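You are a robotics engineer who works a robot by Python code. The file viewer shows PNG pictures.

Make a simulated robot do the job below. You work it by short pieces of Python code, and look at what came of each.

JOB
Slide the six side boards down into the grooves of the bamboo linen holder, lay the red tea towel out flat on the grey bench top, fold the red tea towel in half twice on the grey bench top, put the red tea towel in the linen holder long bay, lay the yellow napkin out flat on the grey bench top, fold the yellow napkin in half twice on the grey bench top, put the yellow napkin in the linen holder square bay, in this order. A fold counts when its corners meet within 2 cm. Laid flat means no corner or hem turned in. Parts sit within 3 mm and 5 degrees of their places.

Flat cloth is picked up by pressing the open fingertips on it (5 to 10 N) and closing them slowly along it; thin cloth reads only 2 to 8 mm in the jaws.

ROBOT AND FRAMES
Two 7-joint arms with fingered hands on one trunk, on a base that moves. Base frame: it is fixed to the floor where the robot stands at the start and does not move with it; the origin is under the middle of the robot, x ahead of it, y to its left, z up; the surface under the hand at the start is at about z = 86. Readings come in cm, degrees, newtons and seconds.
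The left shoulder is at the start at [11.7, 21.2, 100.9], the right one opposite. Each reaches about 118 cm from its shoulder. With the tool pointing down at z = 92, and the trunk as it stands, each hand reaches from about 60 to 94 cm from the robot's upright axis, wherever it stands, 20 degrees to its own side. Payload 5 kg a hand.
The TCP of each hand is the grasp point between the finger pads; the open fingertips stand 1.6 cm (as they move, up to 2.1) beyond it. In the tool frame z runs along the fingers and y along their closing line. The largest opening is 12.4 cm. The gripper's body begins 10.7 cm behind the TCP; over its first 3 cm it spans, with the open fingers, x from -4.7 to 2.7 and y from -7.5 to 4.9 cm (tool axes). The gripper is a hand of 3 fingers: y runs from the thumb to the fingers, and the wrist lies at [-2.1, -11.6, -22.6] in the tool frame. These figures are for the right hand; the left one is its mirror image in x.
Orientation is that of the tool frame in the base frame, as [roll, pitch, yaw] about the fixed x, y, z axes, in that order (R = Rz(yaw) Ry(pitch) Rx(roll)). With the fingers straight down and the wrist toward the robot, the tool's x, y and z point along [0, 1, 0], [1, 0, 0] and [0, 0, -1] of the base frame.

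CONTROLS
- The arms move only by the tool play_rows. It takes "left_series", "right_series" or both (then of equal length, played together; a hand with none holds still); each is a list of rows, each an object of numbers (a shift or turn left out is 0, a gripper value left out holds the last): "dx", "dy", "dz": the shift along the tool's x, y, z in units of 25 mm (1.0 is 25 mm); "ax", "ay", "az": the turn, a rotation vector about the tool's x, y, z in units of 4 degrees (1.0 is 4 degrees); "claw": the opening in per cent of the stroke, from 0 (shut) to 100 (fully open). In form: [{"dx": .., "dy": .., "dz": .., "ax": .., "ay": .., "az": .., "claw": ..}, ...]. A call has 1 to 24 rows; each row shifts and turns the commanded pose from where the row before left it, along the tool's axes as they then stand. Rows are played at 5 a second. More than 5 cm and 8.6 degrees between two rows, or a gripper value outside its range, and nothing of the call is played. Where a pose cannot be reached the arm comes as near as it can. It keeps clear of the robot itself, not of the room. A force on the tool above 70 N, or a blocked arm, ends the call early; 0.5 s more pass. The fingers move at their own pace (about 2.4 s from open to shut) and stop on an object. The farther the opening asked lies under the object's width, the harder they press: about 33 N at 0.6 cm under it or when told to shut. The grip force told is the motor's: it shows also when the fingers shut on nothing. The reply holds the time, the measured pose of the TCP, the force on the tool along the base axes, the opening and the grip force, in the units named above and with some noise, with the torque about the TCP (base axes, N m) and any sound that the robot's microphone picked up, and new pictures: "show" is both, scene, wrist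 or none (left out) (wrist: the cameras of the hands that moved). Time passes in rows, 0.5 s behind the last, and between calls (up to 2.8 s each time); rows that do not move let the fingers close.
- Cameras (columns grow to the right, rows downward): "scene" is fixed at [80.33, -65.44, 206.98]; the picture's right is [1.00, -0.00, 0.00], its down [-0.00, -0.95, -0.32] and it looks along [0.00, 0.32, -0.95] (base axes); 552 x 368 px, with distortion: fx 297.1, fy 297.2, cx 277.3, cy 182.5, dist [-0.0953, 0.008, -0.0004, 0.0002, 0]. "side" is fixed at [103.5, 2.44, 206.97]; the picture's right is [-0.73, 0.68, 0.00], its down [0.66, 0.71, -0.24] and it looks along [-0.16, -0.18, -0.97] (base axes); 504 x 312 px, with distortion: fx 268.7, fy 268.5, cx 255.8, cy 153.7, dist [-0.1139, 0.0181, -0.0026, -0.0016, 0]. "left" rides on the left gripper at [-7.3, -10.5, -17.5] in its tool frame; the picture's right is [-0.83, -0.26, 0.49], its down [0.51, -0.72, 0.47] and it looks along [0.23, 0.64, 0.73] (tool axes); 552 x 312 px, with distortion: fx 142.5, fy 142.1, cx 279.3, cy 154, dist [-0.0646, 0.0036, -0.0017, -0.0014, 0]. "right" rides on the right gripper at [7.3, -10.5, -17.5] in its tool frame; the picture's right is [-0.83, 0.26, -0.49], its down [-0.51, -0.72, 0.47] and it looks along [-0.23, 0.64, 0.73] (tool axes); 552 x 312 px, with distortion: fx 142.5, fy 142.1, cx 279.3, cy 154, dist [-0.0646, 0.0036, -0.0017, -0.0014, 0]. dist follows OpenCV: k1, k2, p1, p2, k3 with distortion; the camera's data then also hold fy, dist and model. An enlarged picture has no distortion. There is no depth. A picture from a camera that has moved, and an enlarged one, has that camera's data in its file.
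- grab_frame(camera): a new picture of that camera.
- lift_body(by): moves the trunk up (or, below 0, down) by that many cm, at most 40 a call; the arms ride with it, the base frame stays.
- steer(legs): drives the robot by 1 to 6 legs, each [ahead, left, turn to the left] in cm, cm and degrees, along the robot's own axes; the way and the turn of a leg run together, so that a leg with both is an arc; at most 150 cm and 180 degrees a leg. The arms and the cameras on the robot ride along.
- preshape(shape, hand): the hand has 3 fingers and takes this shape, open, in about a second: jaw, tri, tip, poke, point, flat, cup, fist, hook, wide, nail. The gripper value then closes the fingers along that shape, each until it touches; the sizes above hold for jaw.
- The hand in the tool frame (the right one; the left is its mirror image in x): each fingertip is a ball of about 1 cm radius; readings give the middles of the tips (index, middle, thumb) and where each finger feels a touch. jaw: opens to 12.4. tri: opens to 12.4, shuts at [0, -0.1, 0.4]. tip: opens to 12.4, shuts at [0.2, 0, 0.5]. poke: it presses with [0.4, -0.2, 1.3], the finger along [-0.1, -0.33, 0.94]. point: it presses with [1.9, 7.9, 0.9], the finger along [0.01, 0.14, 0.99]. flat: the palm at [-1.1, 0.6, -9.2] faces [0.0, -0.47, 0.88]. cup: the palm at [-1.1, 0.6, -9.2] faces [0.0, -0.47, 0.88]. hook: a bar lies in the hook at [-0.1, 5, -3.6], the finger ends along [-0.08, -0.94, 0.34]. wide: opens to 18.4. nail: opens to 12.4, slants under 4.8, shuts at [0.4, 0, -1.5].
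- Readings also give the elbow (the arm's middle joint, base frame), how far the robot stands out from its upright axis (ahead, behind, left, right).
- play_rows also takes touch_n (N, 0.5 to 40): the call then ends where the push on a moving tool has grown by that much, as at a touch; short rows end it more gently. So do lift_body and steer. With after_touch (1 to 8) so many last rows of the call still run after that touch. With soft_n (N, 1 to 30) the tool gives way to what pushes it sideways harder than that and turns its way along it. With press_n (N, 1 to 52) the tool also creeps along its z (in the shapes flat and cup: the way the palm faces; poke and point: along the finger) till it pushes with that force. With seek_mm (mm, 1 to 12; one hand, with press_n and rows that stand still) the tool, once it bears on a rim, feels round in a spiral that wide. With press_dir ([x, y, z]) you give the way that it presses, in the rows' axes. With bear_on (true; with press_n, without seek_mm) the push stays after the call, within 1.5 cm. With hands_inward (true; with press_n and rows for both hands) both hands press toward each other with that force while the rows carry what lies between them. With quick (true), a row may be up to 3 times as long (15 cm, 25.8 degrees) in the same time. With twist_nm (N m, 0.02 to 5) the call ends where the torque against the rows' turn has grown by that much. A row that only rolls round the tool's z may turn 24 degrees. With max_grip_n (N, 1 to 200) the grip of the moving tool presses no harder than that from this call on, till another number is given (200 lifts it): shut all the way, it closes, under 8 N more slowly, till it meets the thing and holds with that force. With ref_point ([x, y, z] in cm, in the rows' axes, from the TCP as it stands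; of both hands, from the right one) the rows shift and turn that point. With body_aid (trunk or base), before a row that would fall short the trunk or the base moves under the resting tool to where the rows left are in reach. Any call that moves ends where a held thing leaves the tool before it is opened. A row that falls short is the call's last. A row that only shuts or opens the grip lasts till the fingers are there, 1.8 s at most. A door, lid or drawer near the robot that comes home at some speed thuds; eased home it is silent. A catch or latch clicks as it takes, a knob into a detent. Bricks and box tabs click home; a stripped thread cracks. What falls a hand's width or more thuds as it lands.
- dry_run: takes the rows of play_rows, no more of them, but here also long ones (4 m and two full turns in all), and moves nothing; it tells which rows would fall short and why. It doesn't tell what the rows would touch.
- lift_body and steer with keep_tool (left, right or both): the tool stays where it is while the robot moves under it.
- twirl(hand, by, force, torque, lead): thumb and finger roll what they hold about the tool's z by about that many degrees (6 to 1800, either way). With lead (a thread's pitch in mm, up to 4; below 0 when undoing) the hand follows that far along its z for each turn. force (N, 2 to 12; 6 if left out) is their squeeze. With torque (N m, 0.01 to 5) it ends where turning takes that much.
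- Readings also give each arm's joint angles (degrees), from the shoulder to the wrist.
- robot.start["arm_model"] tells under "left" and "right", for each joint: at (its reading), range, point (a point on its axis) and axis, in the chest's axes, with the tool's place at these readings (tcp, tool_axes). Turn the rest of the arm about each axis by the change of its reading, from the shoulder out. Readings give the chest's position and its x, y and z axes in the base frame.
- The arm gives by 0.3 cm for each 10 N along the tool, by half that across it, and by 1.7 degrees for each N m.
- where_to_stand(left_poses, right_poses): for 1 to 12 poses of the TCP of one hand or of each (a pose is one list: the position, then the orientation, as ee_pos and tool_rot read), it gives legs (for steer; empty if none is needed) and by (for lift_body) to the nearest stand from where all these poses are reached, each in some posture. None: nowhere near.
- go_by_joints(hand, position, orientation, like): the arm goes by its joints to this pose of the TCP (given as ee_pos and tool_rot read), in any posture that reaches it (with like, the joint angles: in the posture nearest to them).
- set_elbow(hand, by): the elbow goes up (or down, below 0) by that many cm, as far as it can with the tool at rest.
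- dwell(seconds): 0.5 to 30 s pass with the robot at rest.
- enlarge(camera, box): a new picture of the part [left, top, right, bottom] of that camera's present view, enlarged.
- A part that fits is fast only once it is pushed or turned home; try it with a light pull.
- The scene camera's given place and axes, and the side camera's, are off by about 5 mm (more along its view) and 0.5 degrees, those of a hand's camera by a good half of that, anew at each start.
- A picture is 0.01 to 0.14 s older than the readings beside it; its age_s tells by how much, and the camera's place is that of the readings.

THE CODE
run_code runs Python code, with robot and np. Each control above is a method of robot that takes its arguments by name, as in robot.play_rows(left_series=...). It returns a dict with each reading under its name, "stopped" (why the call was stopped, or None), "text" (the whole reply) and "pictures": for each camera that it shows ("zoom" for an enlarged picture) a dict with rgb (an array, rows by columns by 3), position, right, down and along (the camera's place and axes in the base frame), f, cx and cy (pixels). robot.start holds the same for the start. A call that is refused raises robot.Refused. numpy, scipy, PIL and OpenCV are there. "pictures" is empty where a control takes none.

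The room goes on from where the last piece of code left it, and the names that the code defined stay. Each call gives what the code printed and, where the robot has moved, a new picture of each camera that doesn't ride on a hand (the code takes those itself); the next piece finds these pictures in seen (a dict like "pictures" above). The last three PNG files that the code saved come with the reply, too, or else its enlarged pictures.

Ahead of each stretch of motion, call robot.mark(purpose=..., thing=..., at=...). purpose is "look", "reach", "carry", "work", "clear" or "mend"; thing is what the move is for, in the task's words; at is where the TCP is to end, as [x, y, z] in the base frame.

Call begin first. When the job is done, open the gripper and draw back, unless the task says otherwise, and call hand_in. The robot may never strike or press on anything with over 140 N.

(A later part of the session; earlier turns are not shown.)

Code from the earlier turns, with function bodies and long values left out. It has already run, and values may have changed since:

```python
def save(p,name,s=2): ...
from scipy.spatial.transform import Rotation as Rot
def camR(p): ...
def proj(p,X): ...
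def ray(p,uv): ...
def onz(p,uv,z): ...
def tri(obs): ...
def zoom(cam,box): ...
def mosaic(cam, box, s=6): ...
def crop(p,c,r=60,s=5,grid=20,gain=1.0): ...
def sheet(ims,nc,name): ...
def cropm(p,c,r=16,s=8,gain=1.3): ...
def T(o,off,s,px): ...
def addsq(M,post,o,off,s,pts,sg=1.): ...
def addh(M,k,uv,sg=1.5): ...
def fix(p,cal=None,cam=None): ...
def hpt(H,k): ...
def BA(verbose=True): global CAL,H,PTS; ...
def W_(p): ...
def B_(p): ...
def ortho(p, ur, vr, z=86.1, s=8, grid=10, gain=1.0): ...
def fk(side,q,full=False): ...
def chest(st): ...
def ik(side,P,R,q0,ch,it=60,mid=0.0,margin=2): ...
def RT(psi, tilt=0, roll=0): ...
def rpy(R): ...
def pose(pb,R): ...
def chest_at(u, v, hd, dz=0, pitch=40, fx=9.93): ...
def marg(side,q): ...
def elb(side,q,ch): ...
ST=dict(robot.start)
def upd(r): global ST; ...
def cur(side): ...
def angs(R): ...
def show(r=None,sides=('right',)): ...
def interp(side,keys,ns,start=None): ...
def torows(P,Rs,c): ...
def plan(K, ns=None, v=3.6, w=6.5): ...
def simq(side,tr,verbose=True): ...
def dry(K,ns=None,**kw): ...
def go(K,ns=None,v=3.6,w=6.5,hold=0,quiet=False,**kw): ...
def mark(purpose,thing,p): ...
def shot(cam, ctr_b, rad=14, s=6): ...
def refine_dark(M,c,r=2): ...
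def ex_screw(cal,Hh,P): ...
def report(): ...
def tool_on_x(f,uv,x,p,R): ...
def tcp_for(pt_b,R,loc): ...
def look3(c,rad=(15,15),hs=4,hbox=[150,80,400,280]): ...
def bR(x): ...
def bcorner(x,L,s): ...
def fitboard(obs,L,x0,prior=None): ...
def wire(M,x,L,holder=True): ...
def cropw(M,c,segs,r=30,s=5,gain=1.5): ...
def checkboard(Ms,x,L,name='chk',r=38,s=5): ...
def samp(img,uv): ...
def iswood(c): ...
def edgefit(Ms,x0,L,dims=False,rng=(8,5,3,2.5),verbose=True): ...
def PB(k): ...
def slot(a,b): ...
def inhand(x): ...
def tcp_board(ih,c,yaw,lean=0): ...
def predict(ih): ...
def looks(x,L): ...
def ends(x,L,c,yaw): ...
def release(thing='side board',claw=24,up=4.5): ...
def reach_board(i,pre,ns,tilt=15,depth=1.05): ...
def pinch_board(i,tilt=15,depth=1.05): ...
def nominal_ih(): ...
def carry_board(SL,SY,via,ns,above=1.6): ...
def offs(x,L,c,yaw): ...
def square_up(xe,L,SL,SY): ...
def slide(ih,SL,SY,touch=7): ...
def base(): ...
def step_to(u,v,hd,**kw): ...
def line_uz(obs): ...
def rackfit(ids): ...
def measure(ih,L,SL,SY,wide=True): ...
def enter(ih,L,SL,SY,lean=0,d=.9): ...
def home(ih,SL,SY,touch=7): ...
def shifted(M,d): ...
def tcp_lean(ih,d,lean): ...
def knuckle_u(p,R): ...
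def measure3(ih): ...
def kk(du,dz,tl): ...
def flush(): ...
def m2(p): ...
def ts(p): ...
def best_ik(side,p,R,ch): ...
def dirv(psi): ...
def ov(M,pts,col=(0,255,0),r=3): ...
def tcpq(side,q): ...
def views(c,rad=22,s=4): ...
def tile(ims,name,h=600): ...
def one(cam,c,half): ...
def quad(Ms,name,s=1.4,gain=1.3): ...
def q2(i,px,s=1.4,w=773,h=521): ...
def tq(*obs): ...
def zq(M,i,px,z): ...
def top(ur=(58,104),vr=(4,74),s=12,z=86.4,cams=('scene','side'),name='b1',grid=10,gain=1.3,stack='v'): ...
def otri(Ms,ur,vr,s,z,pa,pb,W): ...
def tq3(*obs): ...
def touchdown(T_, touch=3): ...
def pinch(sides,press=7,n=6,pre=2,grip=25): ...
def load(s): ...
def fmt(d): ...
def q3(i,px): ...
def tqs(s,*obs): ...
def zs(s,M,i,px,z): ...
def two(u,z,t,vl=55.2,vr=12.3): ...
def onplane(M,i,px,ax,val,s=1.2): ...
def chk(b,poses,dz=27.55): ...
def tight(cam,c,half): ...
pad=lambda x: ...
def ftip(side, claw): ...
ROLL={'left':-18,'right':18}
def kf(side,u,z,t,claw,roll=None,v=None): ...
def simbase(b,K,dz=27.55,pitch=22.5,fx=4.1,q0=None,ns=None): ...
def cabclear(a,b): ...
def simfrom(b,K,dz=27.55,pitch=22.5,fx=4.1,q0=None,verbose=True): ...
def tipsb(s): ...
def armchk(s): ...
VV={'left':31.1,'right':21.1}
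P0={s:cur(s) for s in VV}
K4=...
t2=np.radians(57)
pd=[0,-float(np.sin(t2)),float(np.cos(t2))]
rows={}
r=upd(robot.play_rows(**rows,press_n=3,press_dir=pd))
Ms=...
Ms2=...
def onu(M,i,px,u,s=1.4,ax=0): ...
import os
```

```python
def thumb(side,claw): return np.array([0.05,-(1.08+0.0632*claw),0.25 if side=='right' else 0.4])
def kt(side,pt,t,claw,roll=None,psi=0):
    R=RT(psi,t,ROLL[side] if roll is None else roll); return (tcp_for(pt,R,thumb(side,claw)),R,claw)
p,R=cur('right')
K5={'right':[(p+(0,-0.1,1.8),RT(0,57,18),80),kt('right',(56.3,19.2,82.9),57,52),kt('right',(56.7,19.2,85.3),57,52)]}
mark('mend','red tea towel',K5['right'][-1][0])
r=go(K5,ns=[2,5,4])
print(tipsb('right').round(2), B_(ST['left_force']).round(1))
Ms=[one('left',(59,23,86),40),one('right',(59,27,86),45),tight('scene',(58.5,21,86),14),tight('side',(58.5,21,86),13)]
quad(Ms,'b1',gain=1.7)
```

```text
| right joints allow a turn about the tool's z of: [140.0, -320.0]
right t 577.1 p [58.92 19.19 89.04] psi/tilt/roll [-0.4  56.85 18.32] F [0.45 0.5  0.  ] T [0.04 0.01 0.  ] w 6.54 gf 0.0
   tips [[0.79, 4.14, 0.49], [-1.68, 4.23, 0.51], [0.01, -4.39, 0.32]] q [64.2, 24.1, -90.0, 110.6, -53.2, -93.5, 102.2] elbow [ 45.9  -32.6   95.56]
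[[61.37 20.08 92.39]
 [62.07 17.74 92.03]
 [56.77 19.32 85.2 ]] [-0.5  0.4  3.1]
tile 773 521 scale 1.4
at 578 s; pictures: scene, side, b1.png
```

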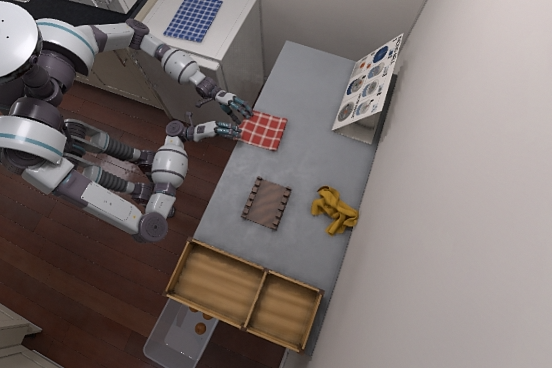

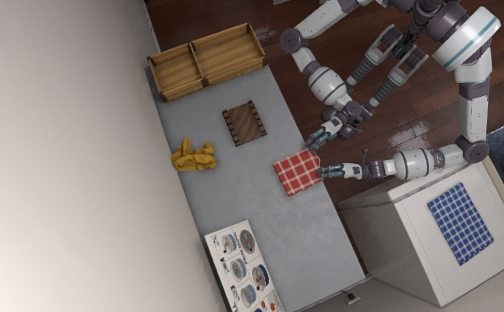

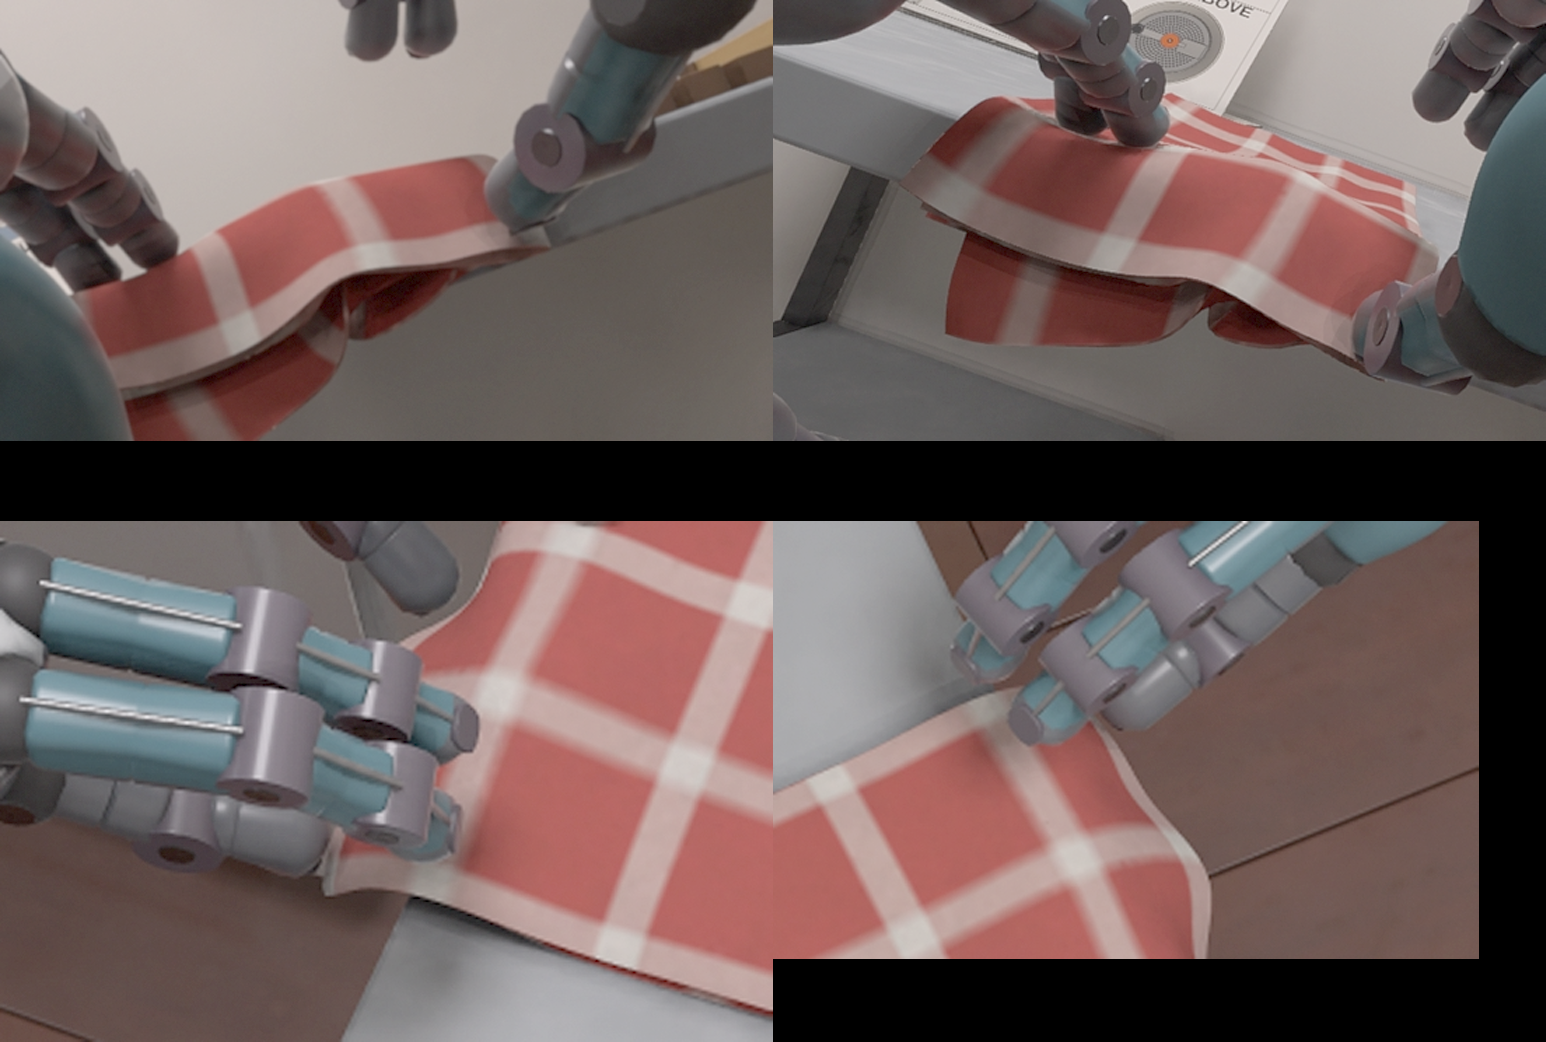

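```python
Ms=[tight('left',(59,21,84),22),tight('right',(59,23,84),26),tight('scene',(58.5,20,85),9),tight('side',(58.5,21,85),9)]
quad(Ms,'b1',gain=2.0)
for M in Ms: print(B_(fix(M)['position']))
```

```text
tile 773 521 scale 1.4
[35.82 29.08 84.48]
[37.41 20.81 90.33]
[ 99.   -31.94 207.18]
[ 95.84  39.51 207.  ]
at 578 s; pictures: b1.png
```

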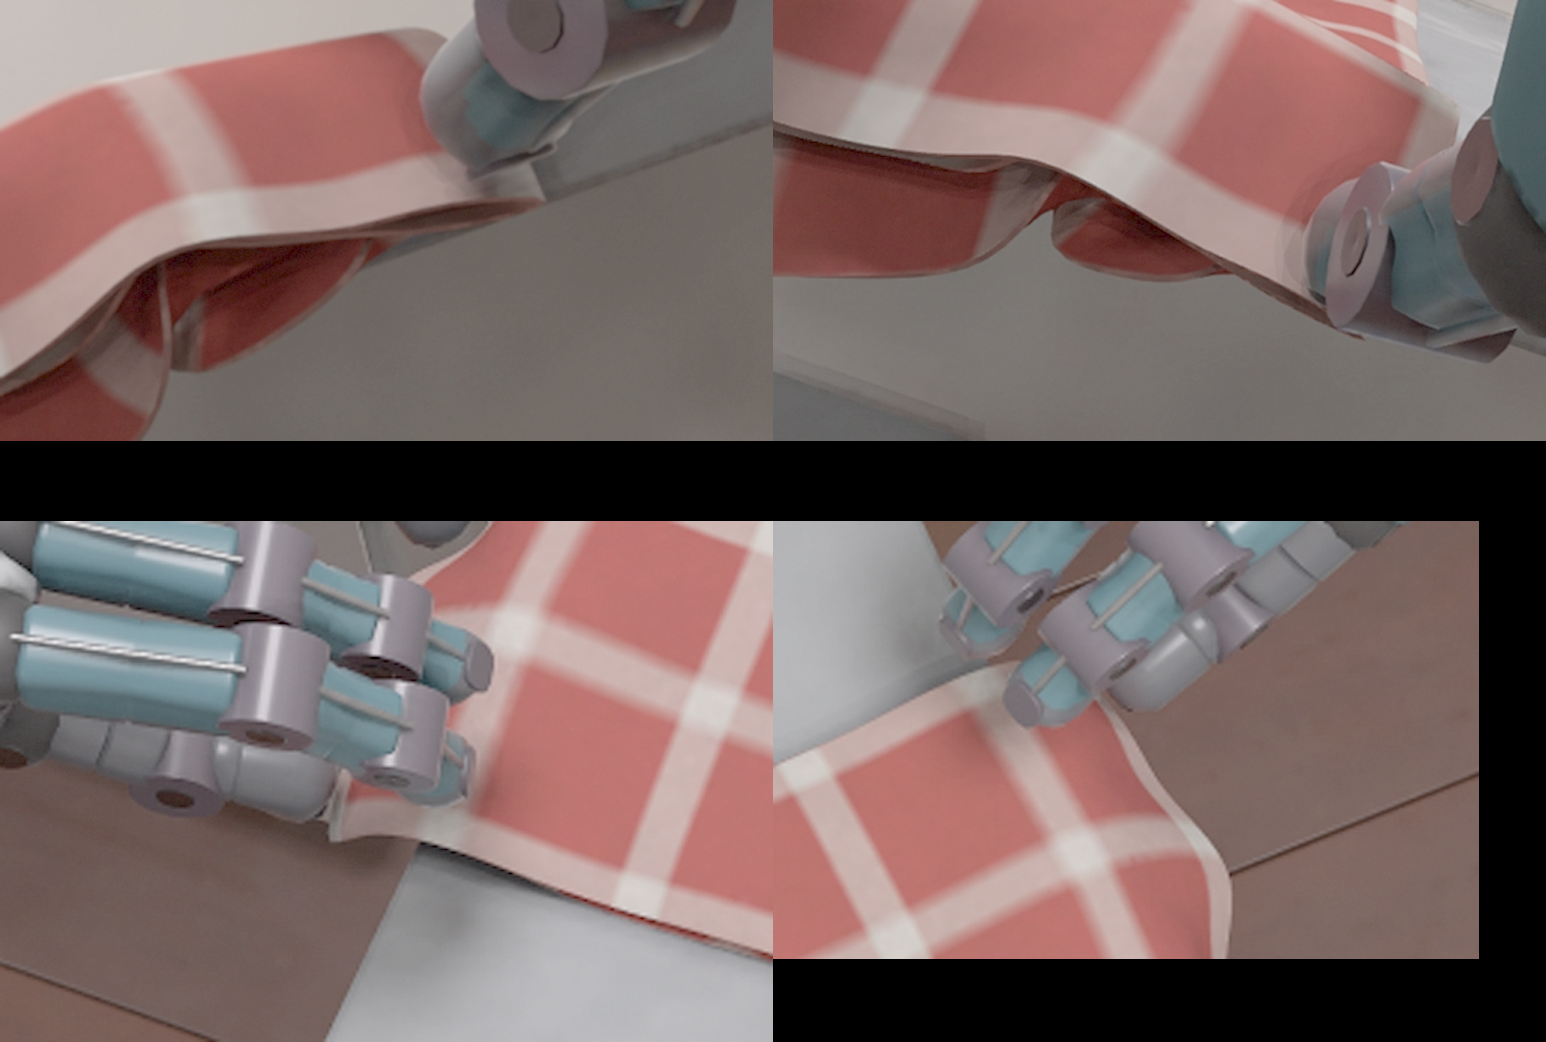

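```python
print('corner',tqs(1.4,(Ms[0],0,(546,200)),(Ms[2],2,(332,838))), tqs(1.4,(Ms[0],0,(546,200)),(Ms[1],1,(1363,338))))
print('hem s3',tqs(1.4,(Ms[0],0,(230,238)),(Ms[1],1,(1108,188))),tqs(1.4,(Ms[0],0,(230,238)),(Ms[3],3,(1210,850))))
print('cross',tqs(1.4,(Ms[0],0,(385,240)),(Ms[1],1,(1230,272))))
print('thumb proj',[((proj(fix(M),W_(tipsb('right')[2]))[0])*1.4).round(0) for M in Ms])
```

```text
corner (array([57.93, 18.7 , 83.43]), array([0.07, 0.07])) (array([57.23, 19.01, 83.51]), array([0.08, 0.08]))
hem s3 (array([56.78, 23.84, 84.58]), array([0.06, 0.06])) (array([57.09, 23.93, 84.49]), array([0.2, 0.2]))
cross (array([57.36, 21.49, 83.76]), array([0.08, 0.08]))
thumb proj [array([491.,  97.]), array([608., 245.]), array([285., 248.]), array([376., 146.])]
at 578 s; pictures: none, as the robot has not moved
```

```python
K6={'right':[kt('right',(55.6,19.1,82.6),72,52),kt('right',(57.2,19.1,81.8),88,52),kt('right',(59.2,19.1,82.0),90,52)]}
dry(K6)
```

```text
ns [3 3 2]
right sim: max err 0.00 min margin 25 elbow zmin 87 end q [  46.   19.  -75.   89. -102.  -82.  112.] elbow [ 34.81 -32.51  86.88]
every row is in reach
right fingertips at the last pose, as now bent (base frame): [[62.4, -3.0, 90.3], [62.3, -5.4, 90.3], [62.2, -3.8, 81.7]]
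at 578 s; pictures: scene, side
```

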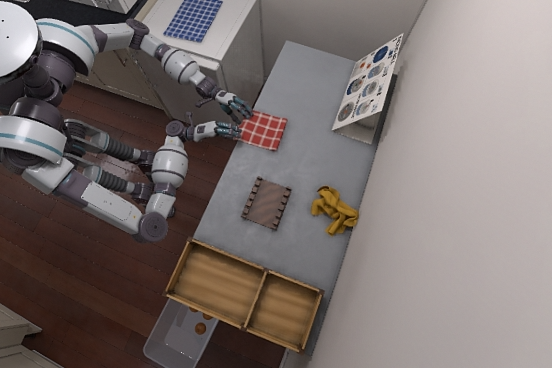

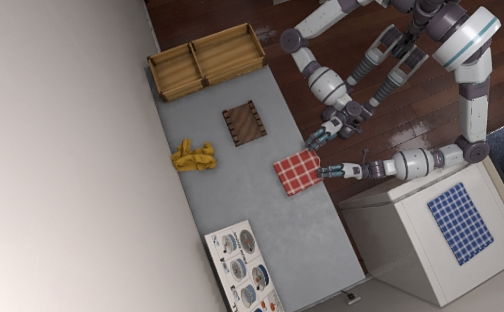

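```python
mark('mend','red tea towel',K6['right'][-1][0])
r=go(K6,ns=[3,3,3])
print(tipsb('right').round(2), B_(ST['left_force']).round(1))
Ms=[one('left',(59,22,84),30),one('right',(59,25,84),45),tight('scene',(58.5,20,85),10),tight('side',(58.5,21,85),10)]
quad(Ms,'b1',gain=2.0)
```

```text
| right joints allow a turn about the tool's z of: [80.0, -260.0]
right t 580.2 p [59.11 18.96 86.1 ] psi/tilt/roll [-15.39  89.64  33.69] F [ 0.27 -0.43 -0.1 ] T [-0.04 -0.01  0.02] w 6.54 gf 0.1
   tips [[0.79, 4.14, 0.49], [-1.68, 4.23, 0.51], [-0.06, -4.26, 0.34]] q [62.3, 20.3, -97.4, 89.1, -86.6, -97.6, 110.8] elbow [ 44.16 -30.16  92.99]
[[59.36 19.86 90.24]
 [60.15 17.52 90.32]
 [59.43 19.02 81.84]] [0.3 0.3 3.8]
tile 773 521 scale 1.4
at 580 s; pictures: scene, side, b1.png
```

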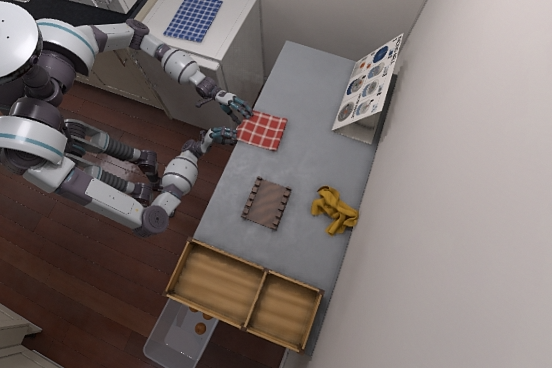

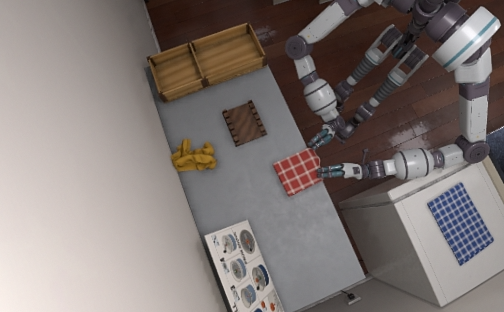

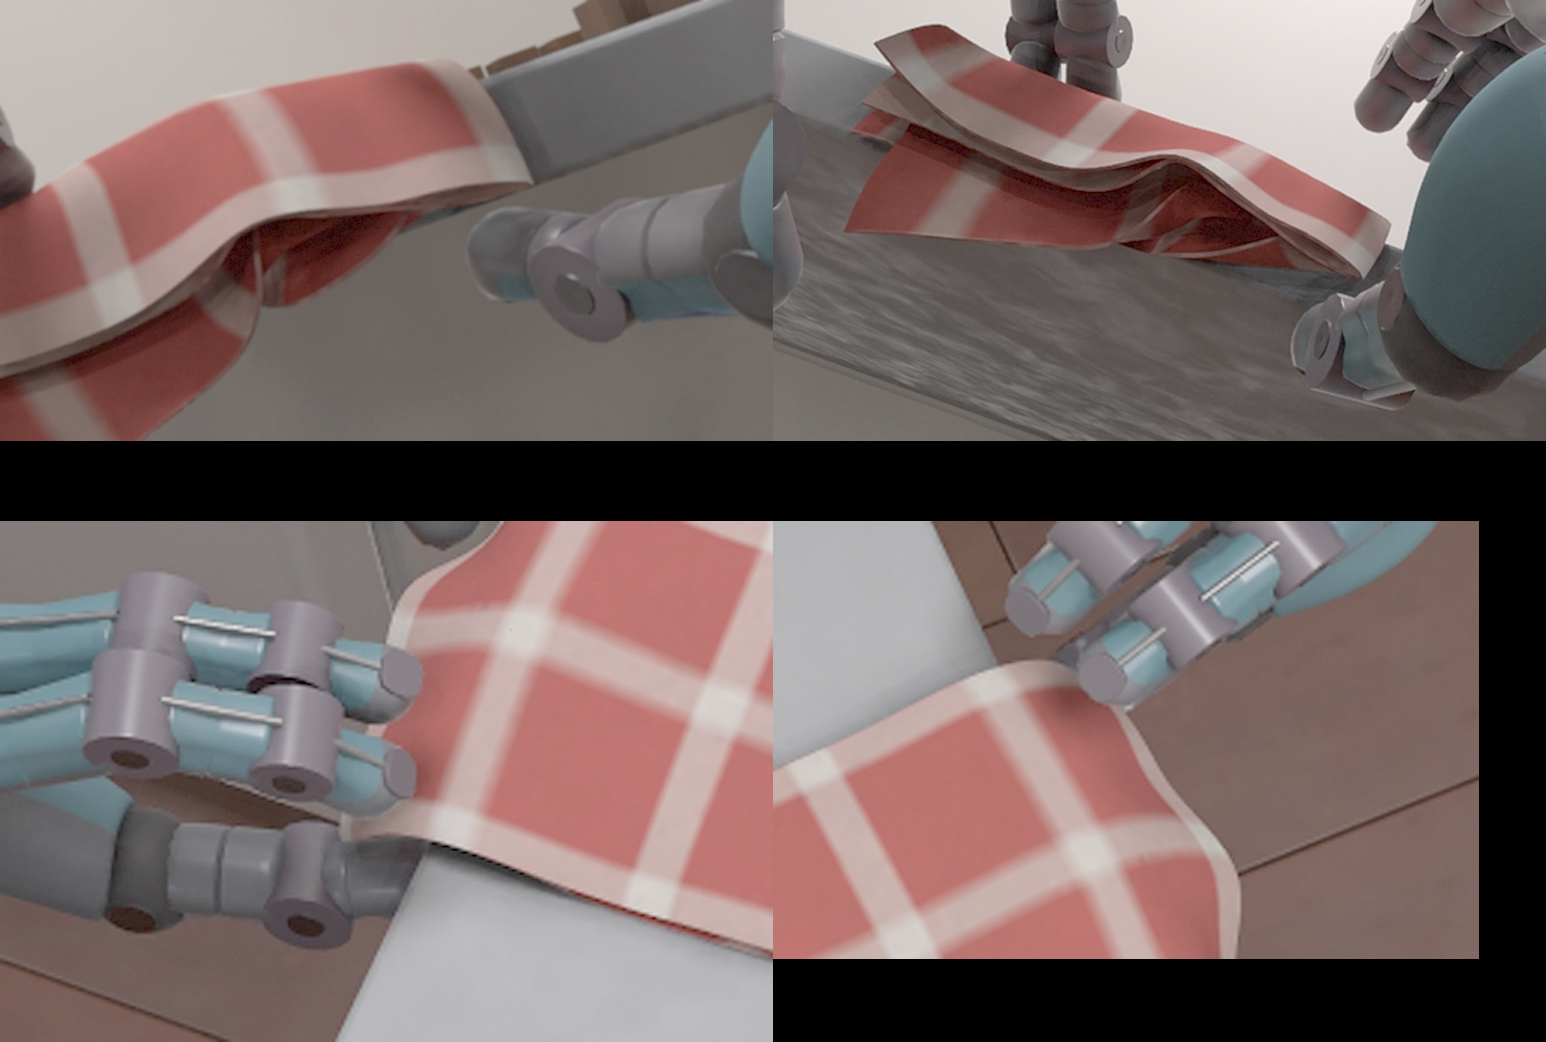

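```python
K7={'right':[kt('right',(59.0,19.5,82.6),90,52),kt('right',(58.1,19.5,84.2),88,52),kt('right',(57.5,19.5,85.7),85,52),kt('right',(57.6,19.5,86.9),80,52)]}
mark('mend','red tea towel',K7['right'][-1][0])
r=go(K7,ns=[2,2,2,2])
print(tipsb('right').round(2), B_(ST['left_force']).round(1))
Ms=[one('left',(59,22,85.5),30),one('right',(59,25,85.5),45),tight('scene',(58.5,20,87),10),tight('side',(58.5,21,87),10)]
quad(Ms,'b1',gain=2.0)
```

```text
| right joints allow a turn about the tool's z of: [130.0, -280.0]
right t 583.1 p [57.89 19.29 91.16] psi/tilt/roll [ 1.36 80.2  16.67] F [-0.42  0.26  0.  ] T [ 0.05 -0.04  0.01] w 6.54 gf 0.2
   tips [[0.79, 4.14, 0.49], [-1.68, 4.23, 0.51], [-0.06, -4.26, 0.34]] q [62.8, 22.8, -93.7, 102.3, -77.7, -94.1, 102.7] elbow [ 44.85 -31.8   94.04]
[[58.81 20.21 95.2 ]
 [59.6  17.87 95.16]
 [57.5  19.32 86.9 ]] [-0.1  0.4  4.4]
tile 773 521 scale 1.4
at 583 s; pictures: scene, side, b1.png
```

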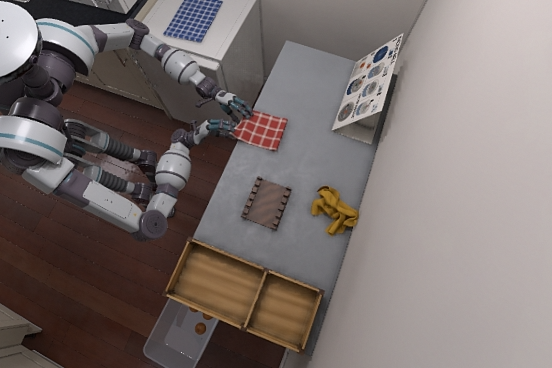

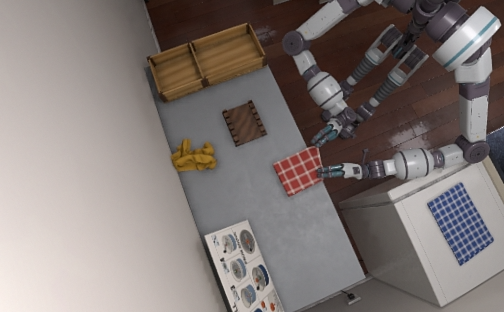

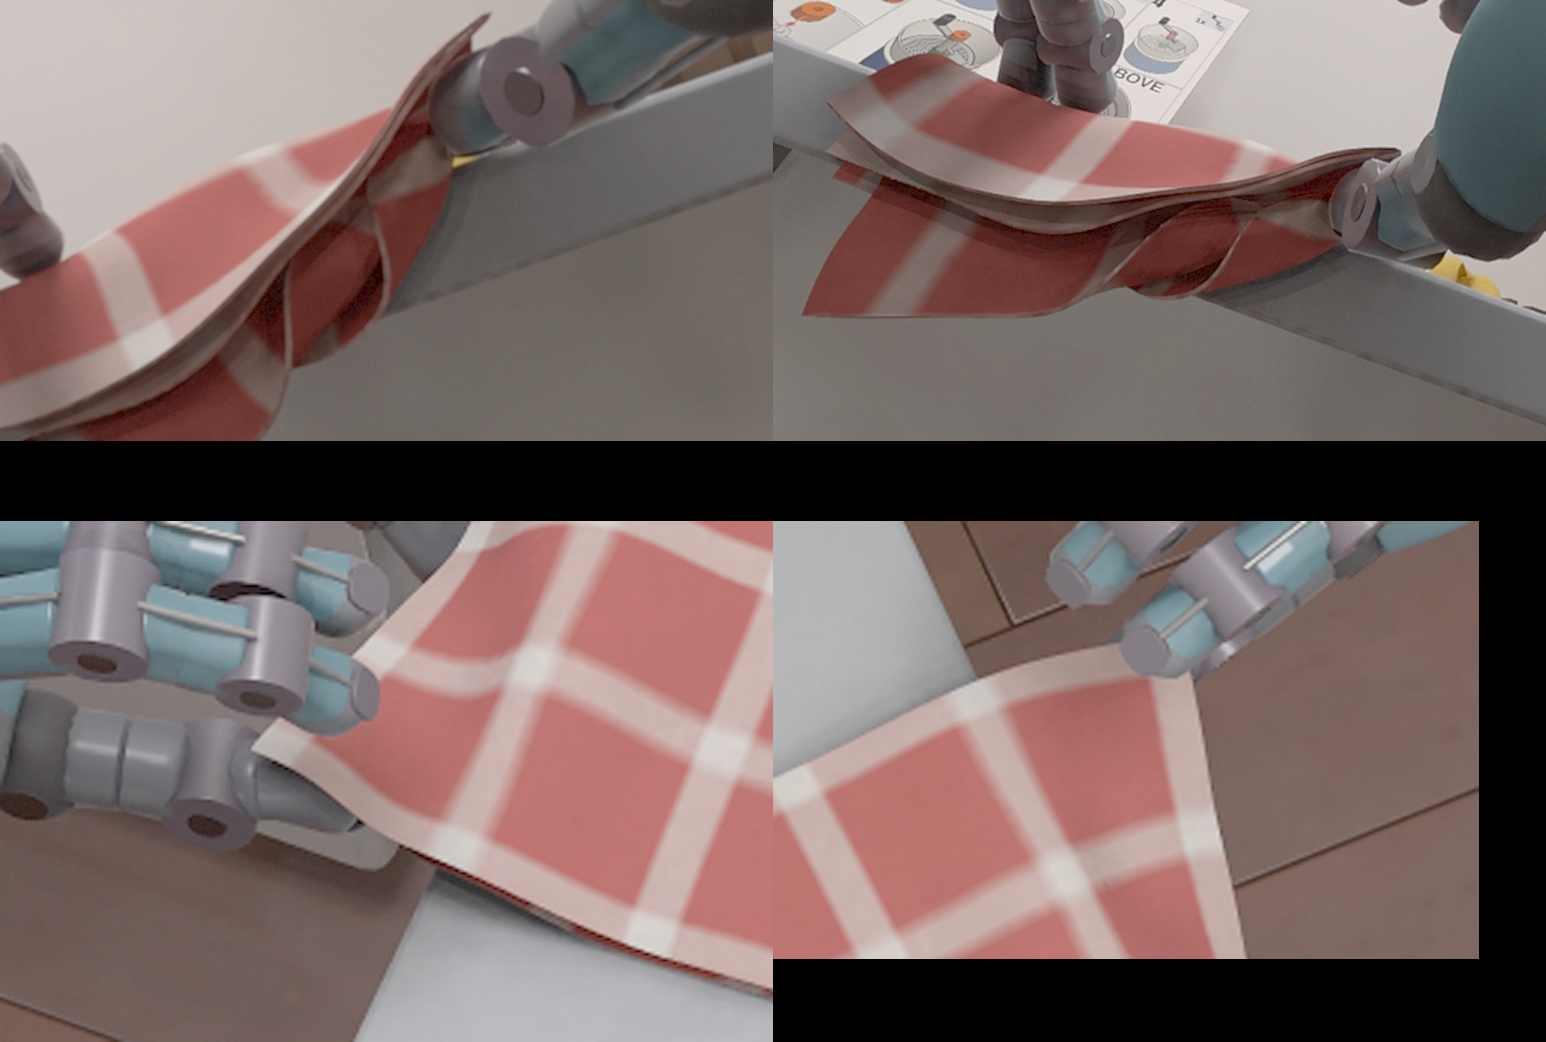

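```python
K8={'right':[kt('right',(58.3,19.8,88.5),77,52),kt('right',(59.5,21.2,89.6),72,52)]}
mark('mend','red tea towel',K8['right'][-1][0])
r=go(K8,ns=[3,3])
print(tipsb('right').round(2), B_(ST['left_force']).round(1))
Ms=[one('left',(59,22,87),30),one('right',(59,25,87),45),tight('scene',(59.5,21,88),10),tight('side',(59.5,22,88),10)]
quad(Ms,'b1',gain=2.0)
```

```text
| right joints allow a turn about the tool's z of: [140.0, -300.0]
right t 584.8 p [60.72 21.15 94.01] psi/tilt/roll [-0.3  72.03 18.44] F [0.14 0.48 0.9 ] T [-0.03  0.02 -0.02] w 6.54 gf 0.1
   tips [[0.79, 4.14, 0.49], [-1.68, 4.23, 0.51], [-0.06, -4.26, 0.34]] q [65.1, 22.2, -89.4, 105.9, -66.7, -91.2, 100.1] elbow [ 46.3  -30.81  95.5 ]
[[62.21 22.05 97.88]
 [62.98 19.71 97.72]
 [59.73 21.21 89.85]] [0.3 0.1 5.1]
tile 773 521 scale 1.4
at 585 s; pictures: scene, side, b1.png
```

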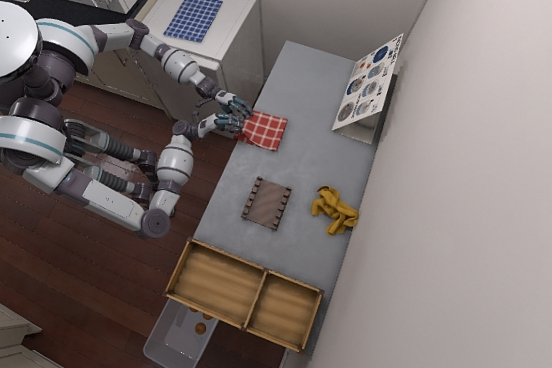

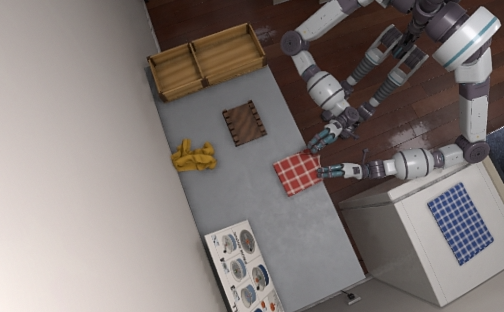

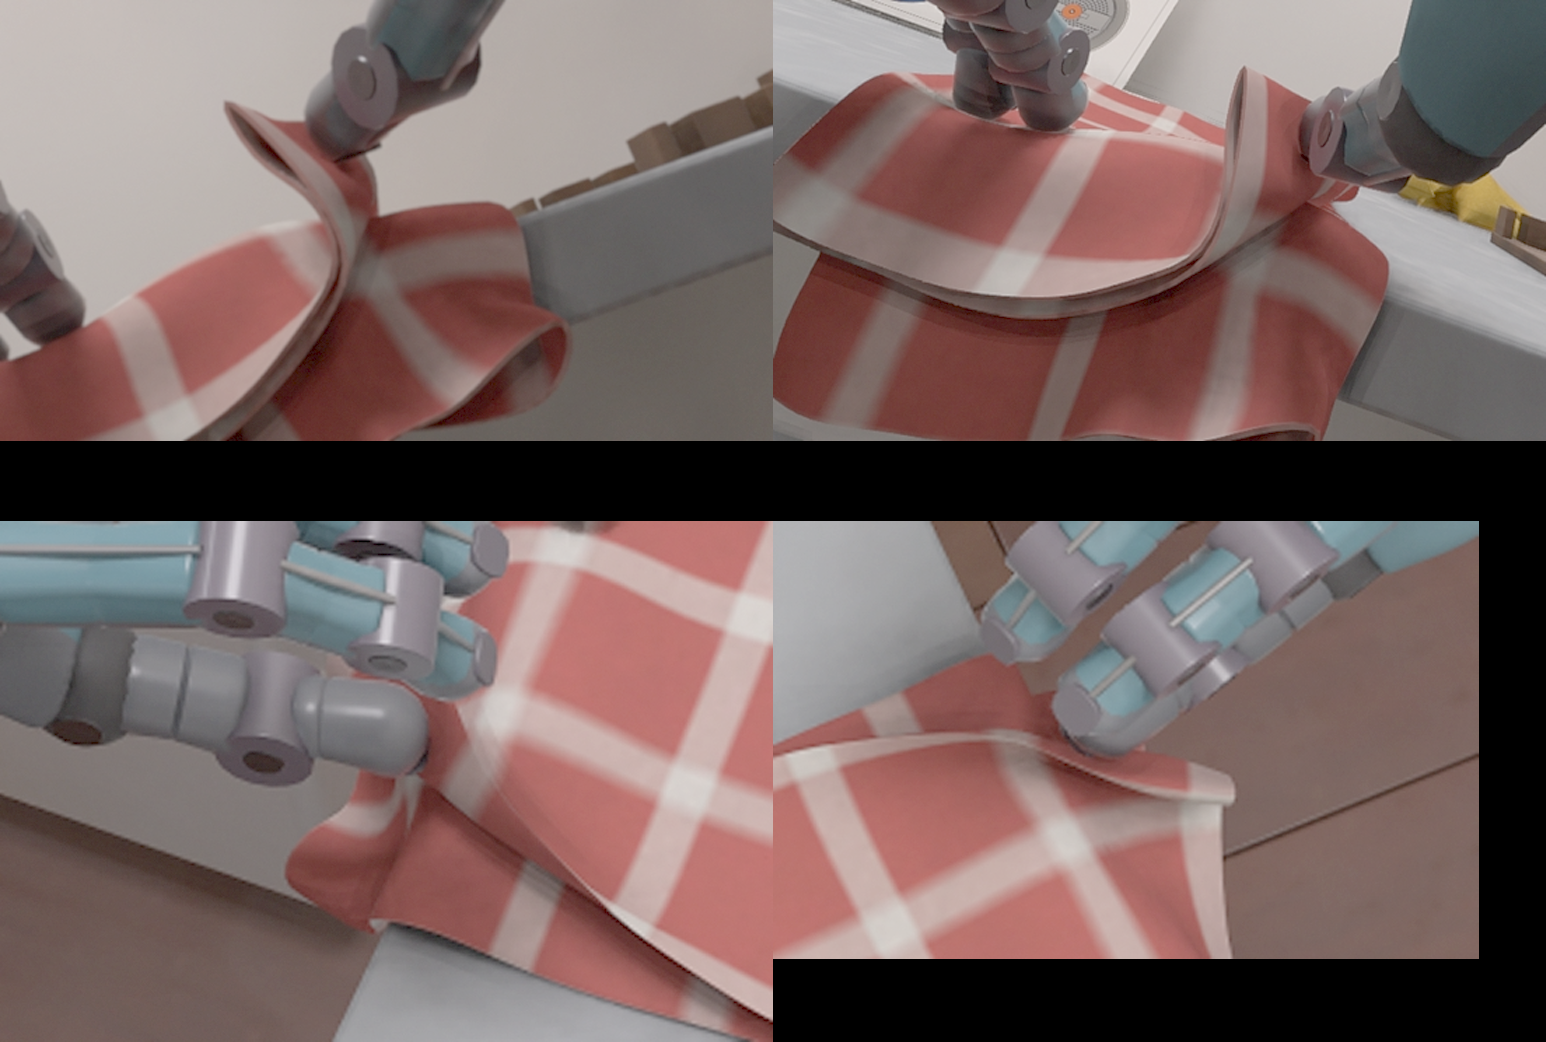

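```python
K9={'right':[kt('right',(59.1,20.5,88.2),76,52),kt('right',(58.7,20.9,86.7),80,52)]}
mark('mend','red tea towel',K9['right'][-1][0])
r=go(K9,ns=[3,3])
print(tipsb('right').round(2), B_(ST['left_force']).round(1))
Ms=[one('left',(59,23,86),34),one('right',(59,25,86),45),tight('scene',(59.5,21,87),10),tight('side',(59.5,22,87),10)]
quad(Ms,'b1',gain=2.0)
```

```text
| right joints allow a turn about the tool's z of: [130.0, -280.0]
right t 587.0 p [59.34 20.59 91.14] psi/tilt/roll [-0.91 79.76 18.89] F [-1.13 -0.12 -0.5 ] T [0.01 0.03 0.03] w 6.53 gf 0.0
   tips [[0.79, 4.14, 0.49], [-1.68, 4.23, 0.51], [-0.06, -4.26, 0.34]] q [63.7, 21.2, -93.3, 99.6, -76.2, -93.7, 103.9] elbow [ 45.17 -30.38  94.23]
[[60.29 21.48 95.18]
 [61.08 19.14 95.12]
 [58.92 20.65 86.89]] [-0.2 -0.5  4.2]
tile 773 521 scale 1.4
at 587 s; pictures: scene, side, b1.png
```

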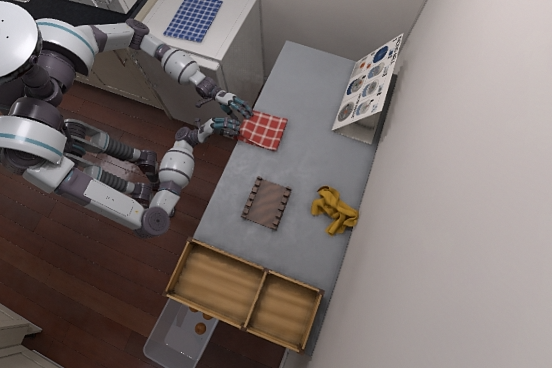

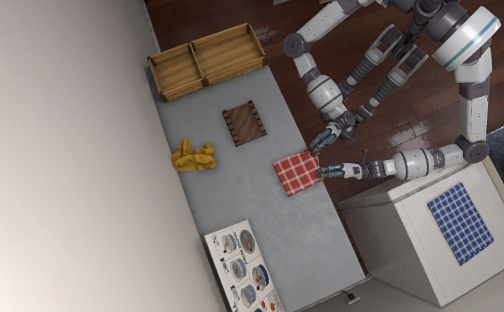

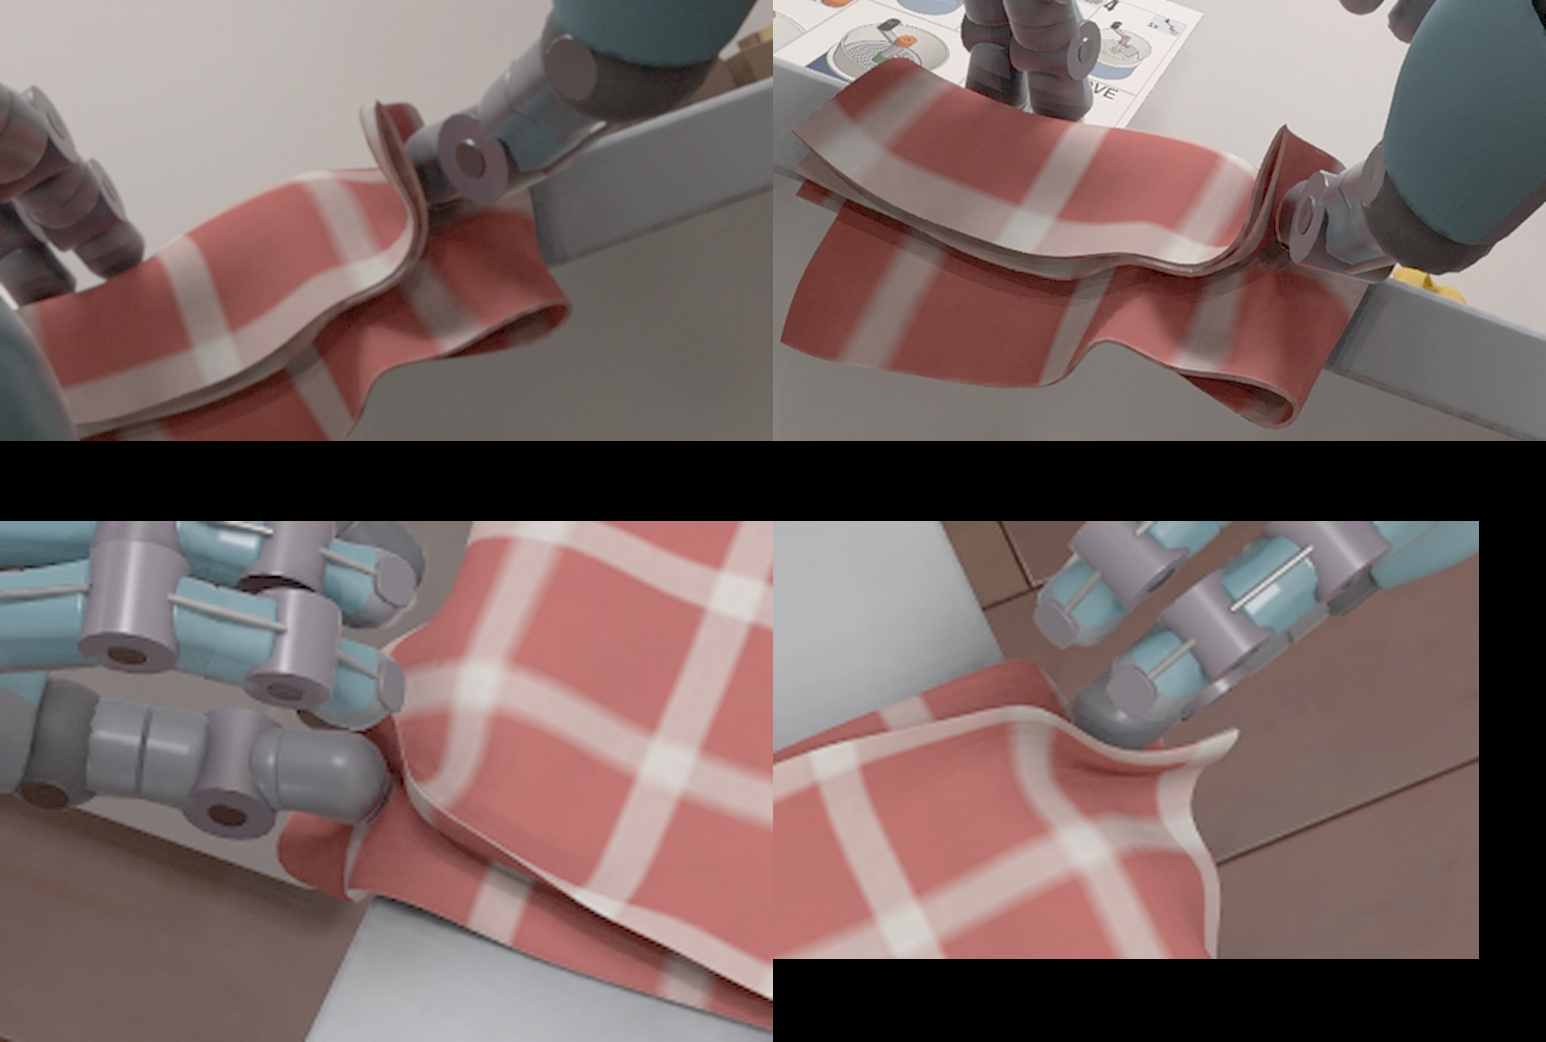

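```python
def ktw(side,pt,t,claw,tw,roll=None,psi=0):
    R=RT(psi,t,ROLL[side] if roll is None else roll)@Rot.from_euler('z',tw,degrees=True).as_matrix(); return (tcp_for(pt,R,thumb(side,claw)),R,claw)
T0=(58.9,20.8,86.85)
K10={'right':[ktw('right',T0,78,38,-25),ktw('right',T0,76,24,-52),ktw('right',(58.9,20.9,86.9),76,0,-52)]}
for k in K10['right']: print(k[0].round(2),B_(k[1][:,1]).round(2),[(k[0]+B_(k[1]@np.array([x,1+.062*k[2],.5]))).round(1) for x in (.8,-1.6)])
tr,rows,ns=plan(K10,[4,4,5]); print(robot.dry_run(right_series=rows['right'])['text'][:200])
mark('mend','red tea towel',K10['right'][-1][0])
r=go(K10,ns=[4,4,5],hold=2,max_grip_n=15)
print(tipsb('right').round(2), B_(ST['left_force']).round(1))
Ms=[one('left',(59,23,86),34),one('right',(59,25,86),45),tight('scene',(59.5,21,87),10),tight('side',(59.5,22,87),10)]
quad(Ms,'b1',gain=2.0)
```

```text
[58.9  22.08 90.1 ] [0.06 0.4  0.91] [array([59.3, 24.3, 92.8]), array([60.1, 22.2, 93.6])]
[58.46 22.64 88.65] [-0.09  0.75  0.66] [array([58.4, 25.1, 89.6]), array([59.3, 23.7, 91.3])]
[58.59 21.6  87.7 ] [-0.09  0.75  0.66] [array([58.7, 23. , 87.7]), array([59.6, 21.6, 89.4])]
every row is in reach
right fingertips at the last pose, as now bent (base frame): [[63.6, 2.7, 89.6], [63.9, 1.0, 91.3], [62.0, -4.1, 84.6]]
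  | right joints allow a turn about the tool's z of: [170.0, -230.0]
right t 590.8 p [58.53 21.87 87.6 ] psi/tilt/roll [ 96.69  41.03 -72.46] F [0.11 0.26 0.5 ] T [0.02 0.01 0.  ] w 0.0 gf 14.9
   tips [[0.75, 0.42, 0.54], [-1.62, 0.58, 0.49], [-0.02, -1.48, 0.51]] q [75.7, 29.1, -104.8, 108.4, -63.3, -70.5, 66.1] elbow [ 51.3  -34.93 101.94]
[[58.72 22.79 87.21]
 [59.54 21.5  89.03]
 [59.14 20.9  86.53]] [ 0.9 -0.1  4.1]
tile 773 521 scale 1.4
at 591 s; pictures: scene, side, b1.png
```

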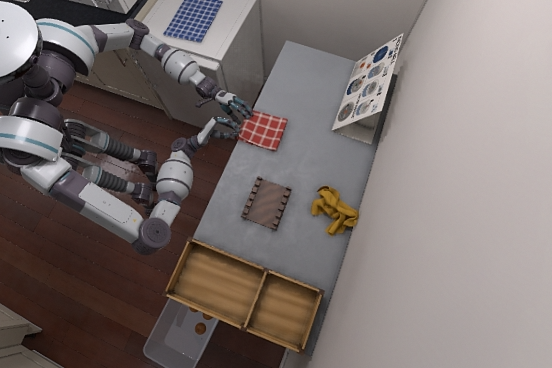

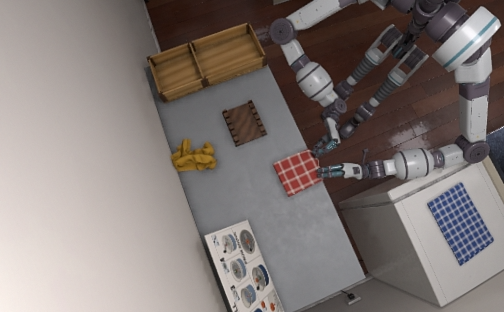

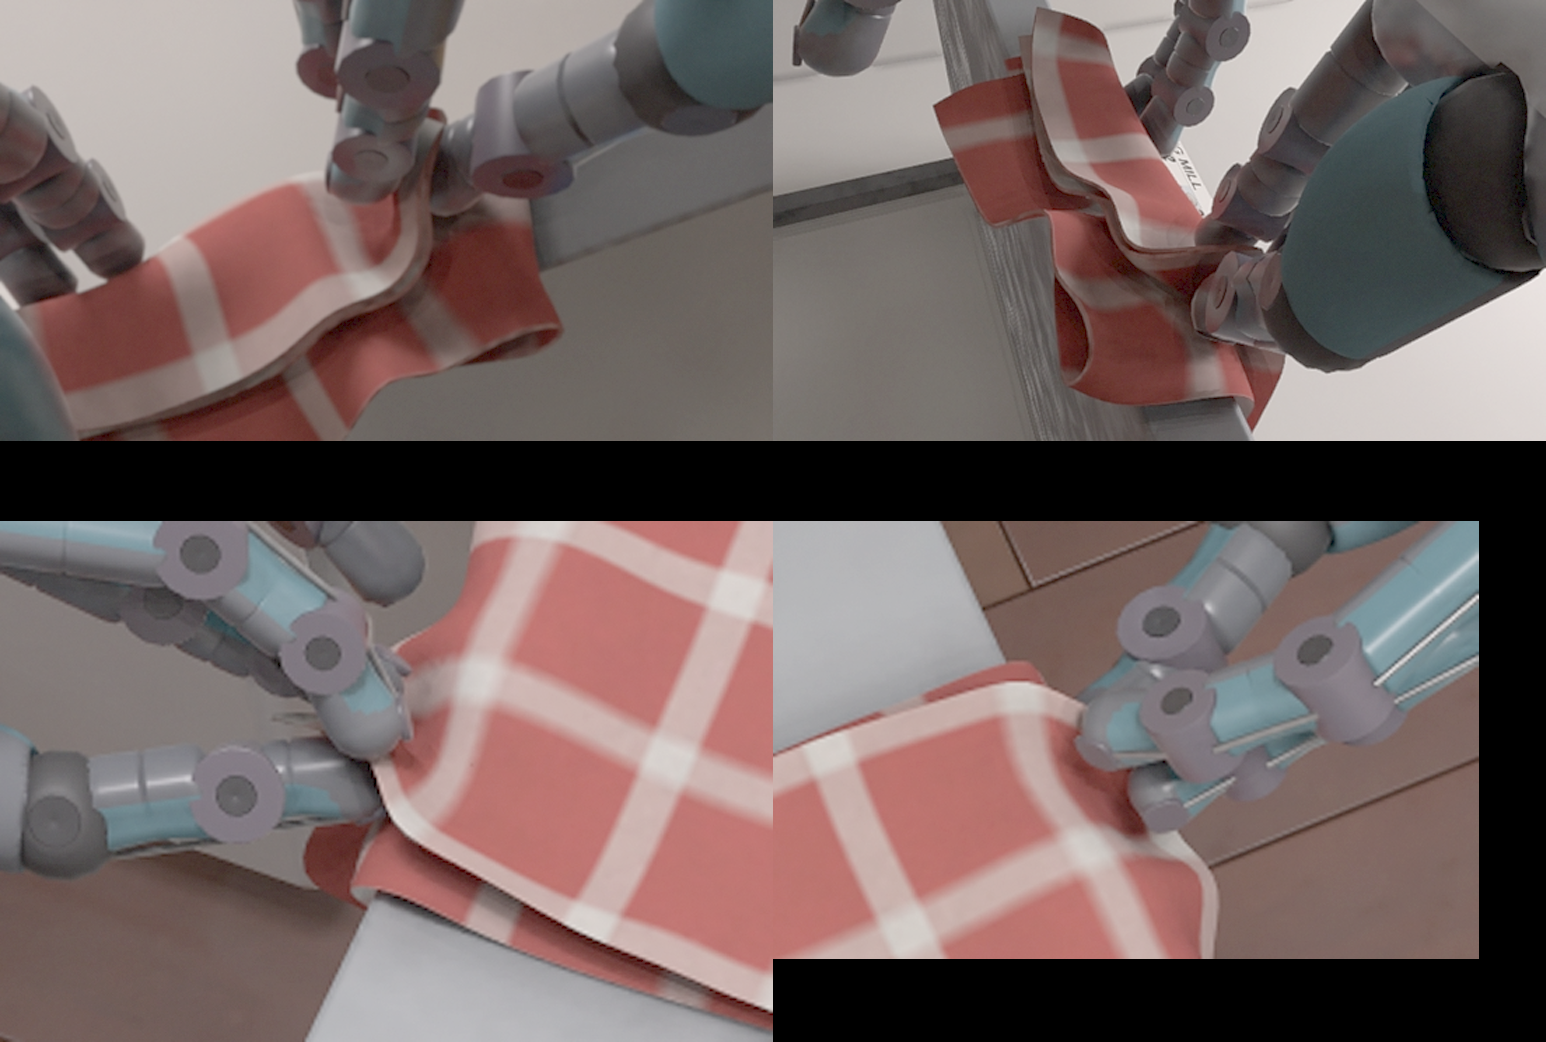

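```python
pl,Rl=cur('left'); pr,Rr=cur('right')
K11={'left':[(pl+(0,0,2.0),RT(0,57,-18),80),kt('left',(54.0,30.5,82.5),60,62),kt('left',(54.0,30.0,85.5),62,52)],
     'right':[(pr+(0,0,0.3),Rr,0),((59.0,21.0,90.3),RT(0,68,18)@Rot.from_euler('z',-25,degrees=True).as_matrix(),0),((59.5,20.5,93.0),RT(0,62,18),0)]}
dry(K11,[2,4,4])
mark('mend','red tea towel',K11['right'][-1][0])
r=go(K11,ns=[2,4,4])
armchk('left')
Ms=[one('left',(59,26,88),45),one('right',(59,28,87),45),tight('scene',(61,26,87),18),tight('side',(61,26,87),16)]
quad(Ms,'b1',gain=2.0)
```

```text
ns [2 5 5]
left sim: max err 0.00 min margin 34 elbow zmin 98 end q [ 26.  53. -33. 110.  50.  19.   3.] elbow [-10.28  48.7   98.56]
right sim: max err 0.00 min margin 33 elbow zmin 86 end q [ 43.  18. -64. 111. -69. -72.  88.] elbow [ 33.05 -32.22  85.92]
every row is in reach
left fingertips at the last pose, as now bent (base frame): [[65.2, 5.9, 94.5], [66.6, 7.8, 94.1], [60.3, 8.6, 83.8]]
right fingertips at the last pose, as now bent (base frame): [[63.8, -1.8, 93.4], [63.3, -4.1, 92.9], [62.7, -2.2, 91.5]]
  | left joints allow a turn about the tool's z of: [230.0, -100.0]
  | right joints allow a turn about the tool's z of: [140.0, -320.0]
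left t 597.0 p [55.6  30.17 89.35] psi/tilt/roll [  0.    61.53 -17.85] F [-0.44 -0.81  0.1 ] T [-0.01 -0.01  0.  ] w 6.52 gf 0.0
   tips [[-0.73, 4.18, 0.56], [1.47, 4.22, 0.54], [-0.06, -4.33, 0.37]] q [24.9, 52.6, -32.4, 110.2, 50.4, 18.7, 2.6] elbow [-10.35  48.93  98.29]
right t 597.0 p [59.6  20.42 92.88] psi/tilt/roll [ 0.22 61.94 17.87] F [-0.21 -0.29  0.  ] T [ 0.01 -0.04  0.01] w 0.0 gf 14.8
   tips [[0.95, 0.75, 0.58], [-1.53, 0.45, 0.53], [0.0, -1.52, 0.42]] q [62.9, 23.0, -86.0, 110.9, -58.1, -90.8, 97.4] elbow [ 45.27 -31.64  94.68]
left elbow [-10.5  48.5  98.4] wrist [31.7 38.9 89. ] cab 10.2
tile 773 521 scale 1.4
at 597 s; pictures: scene, side, b1.png
```

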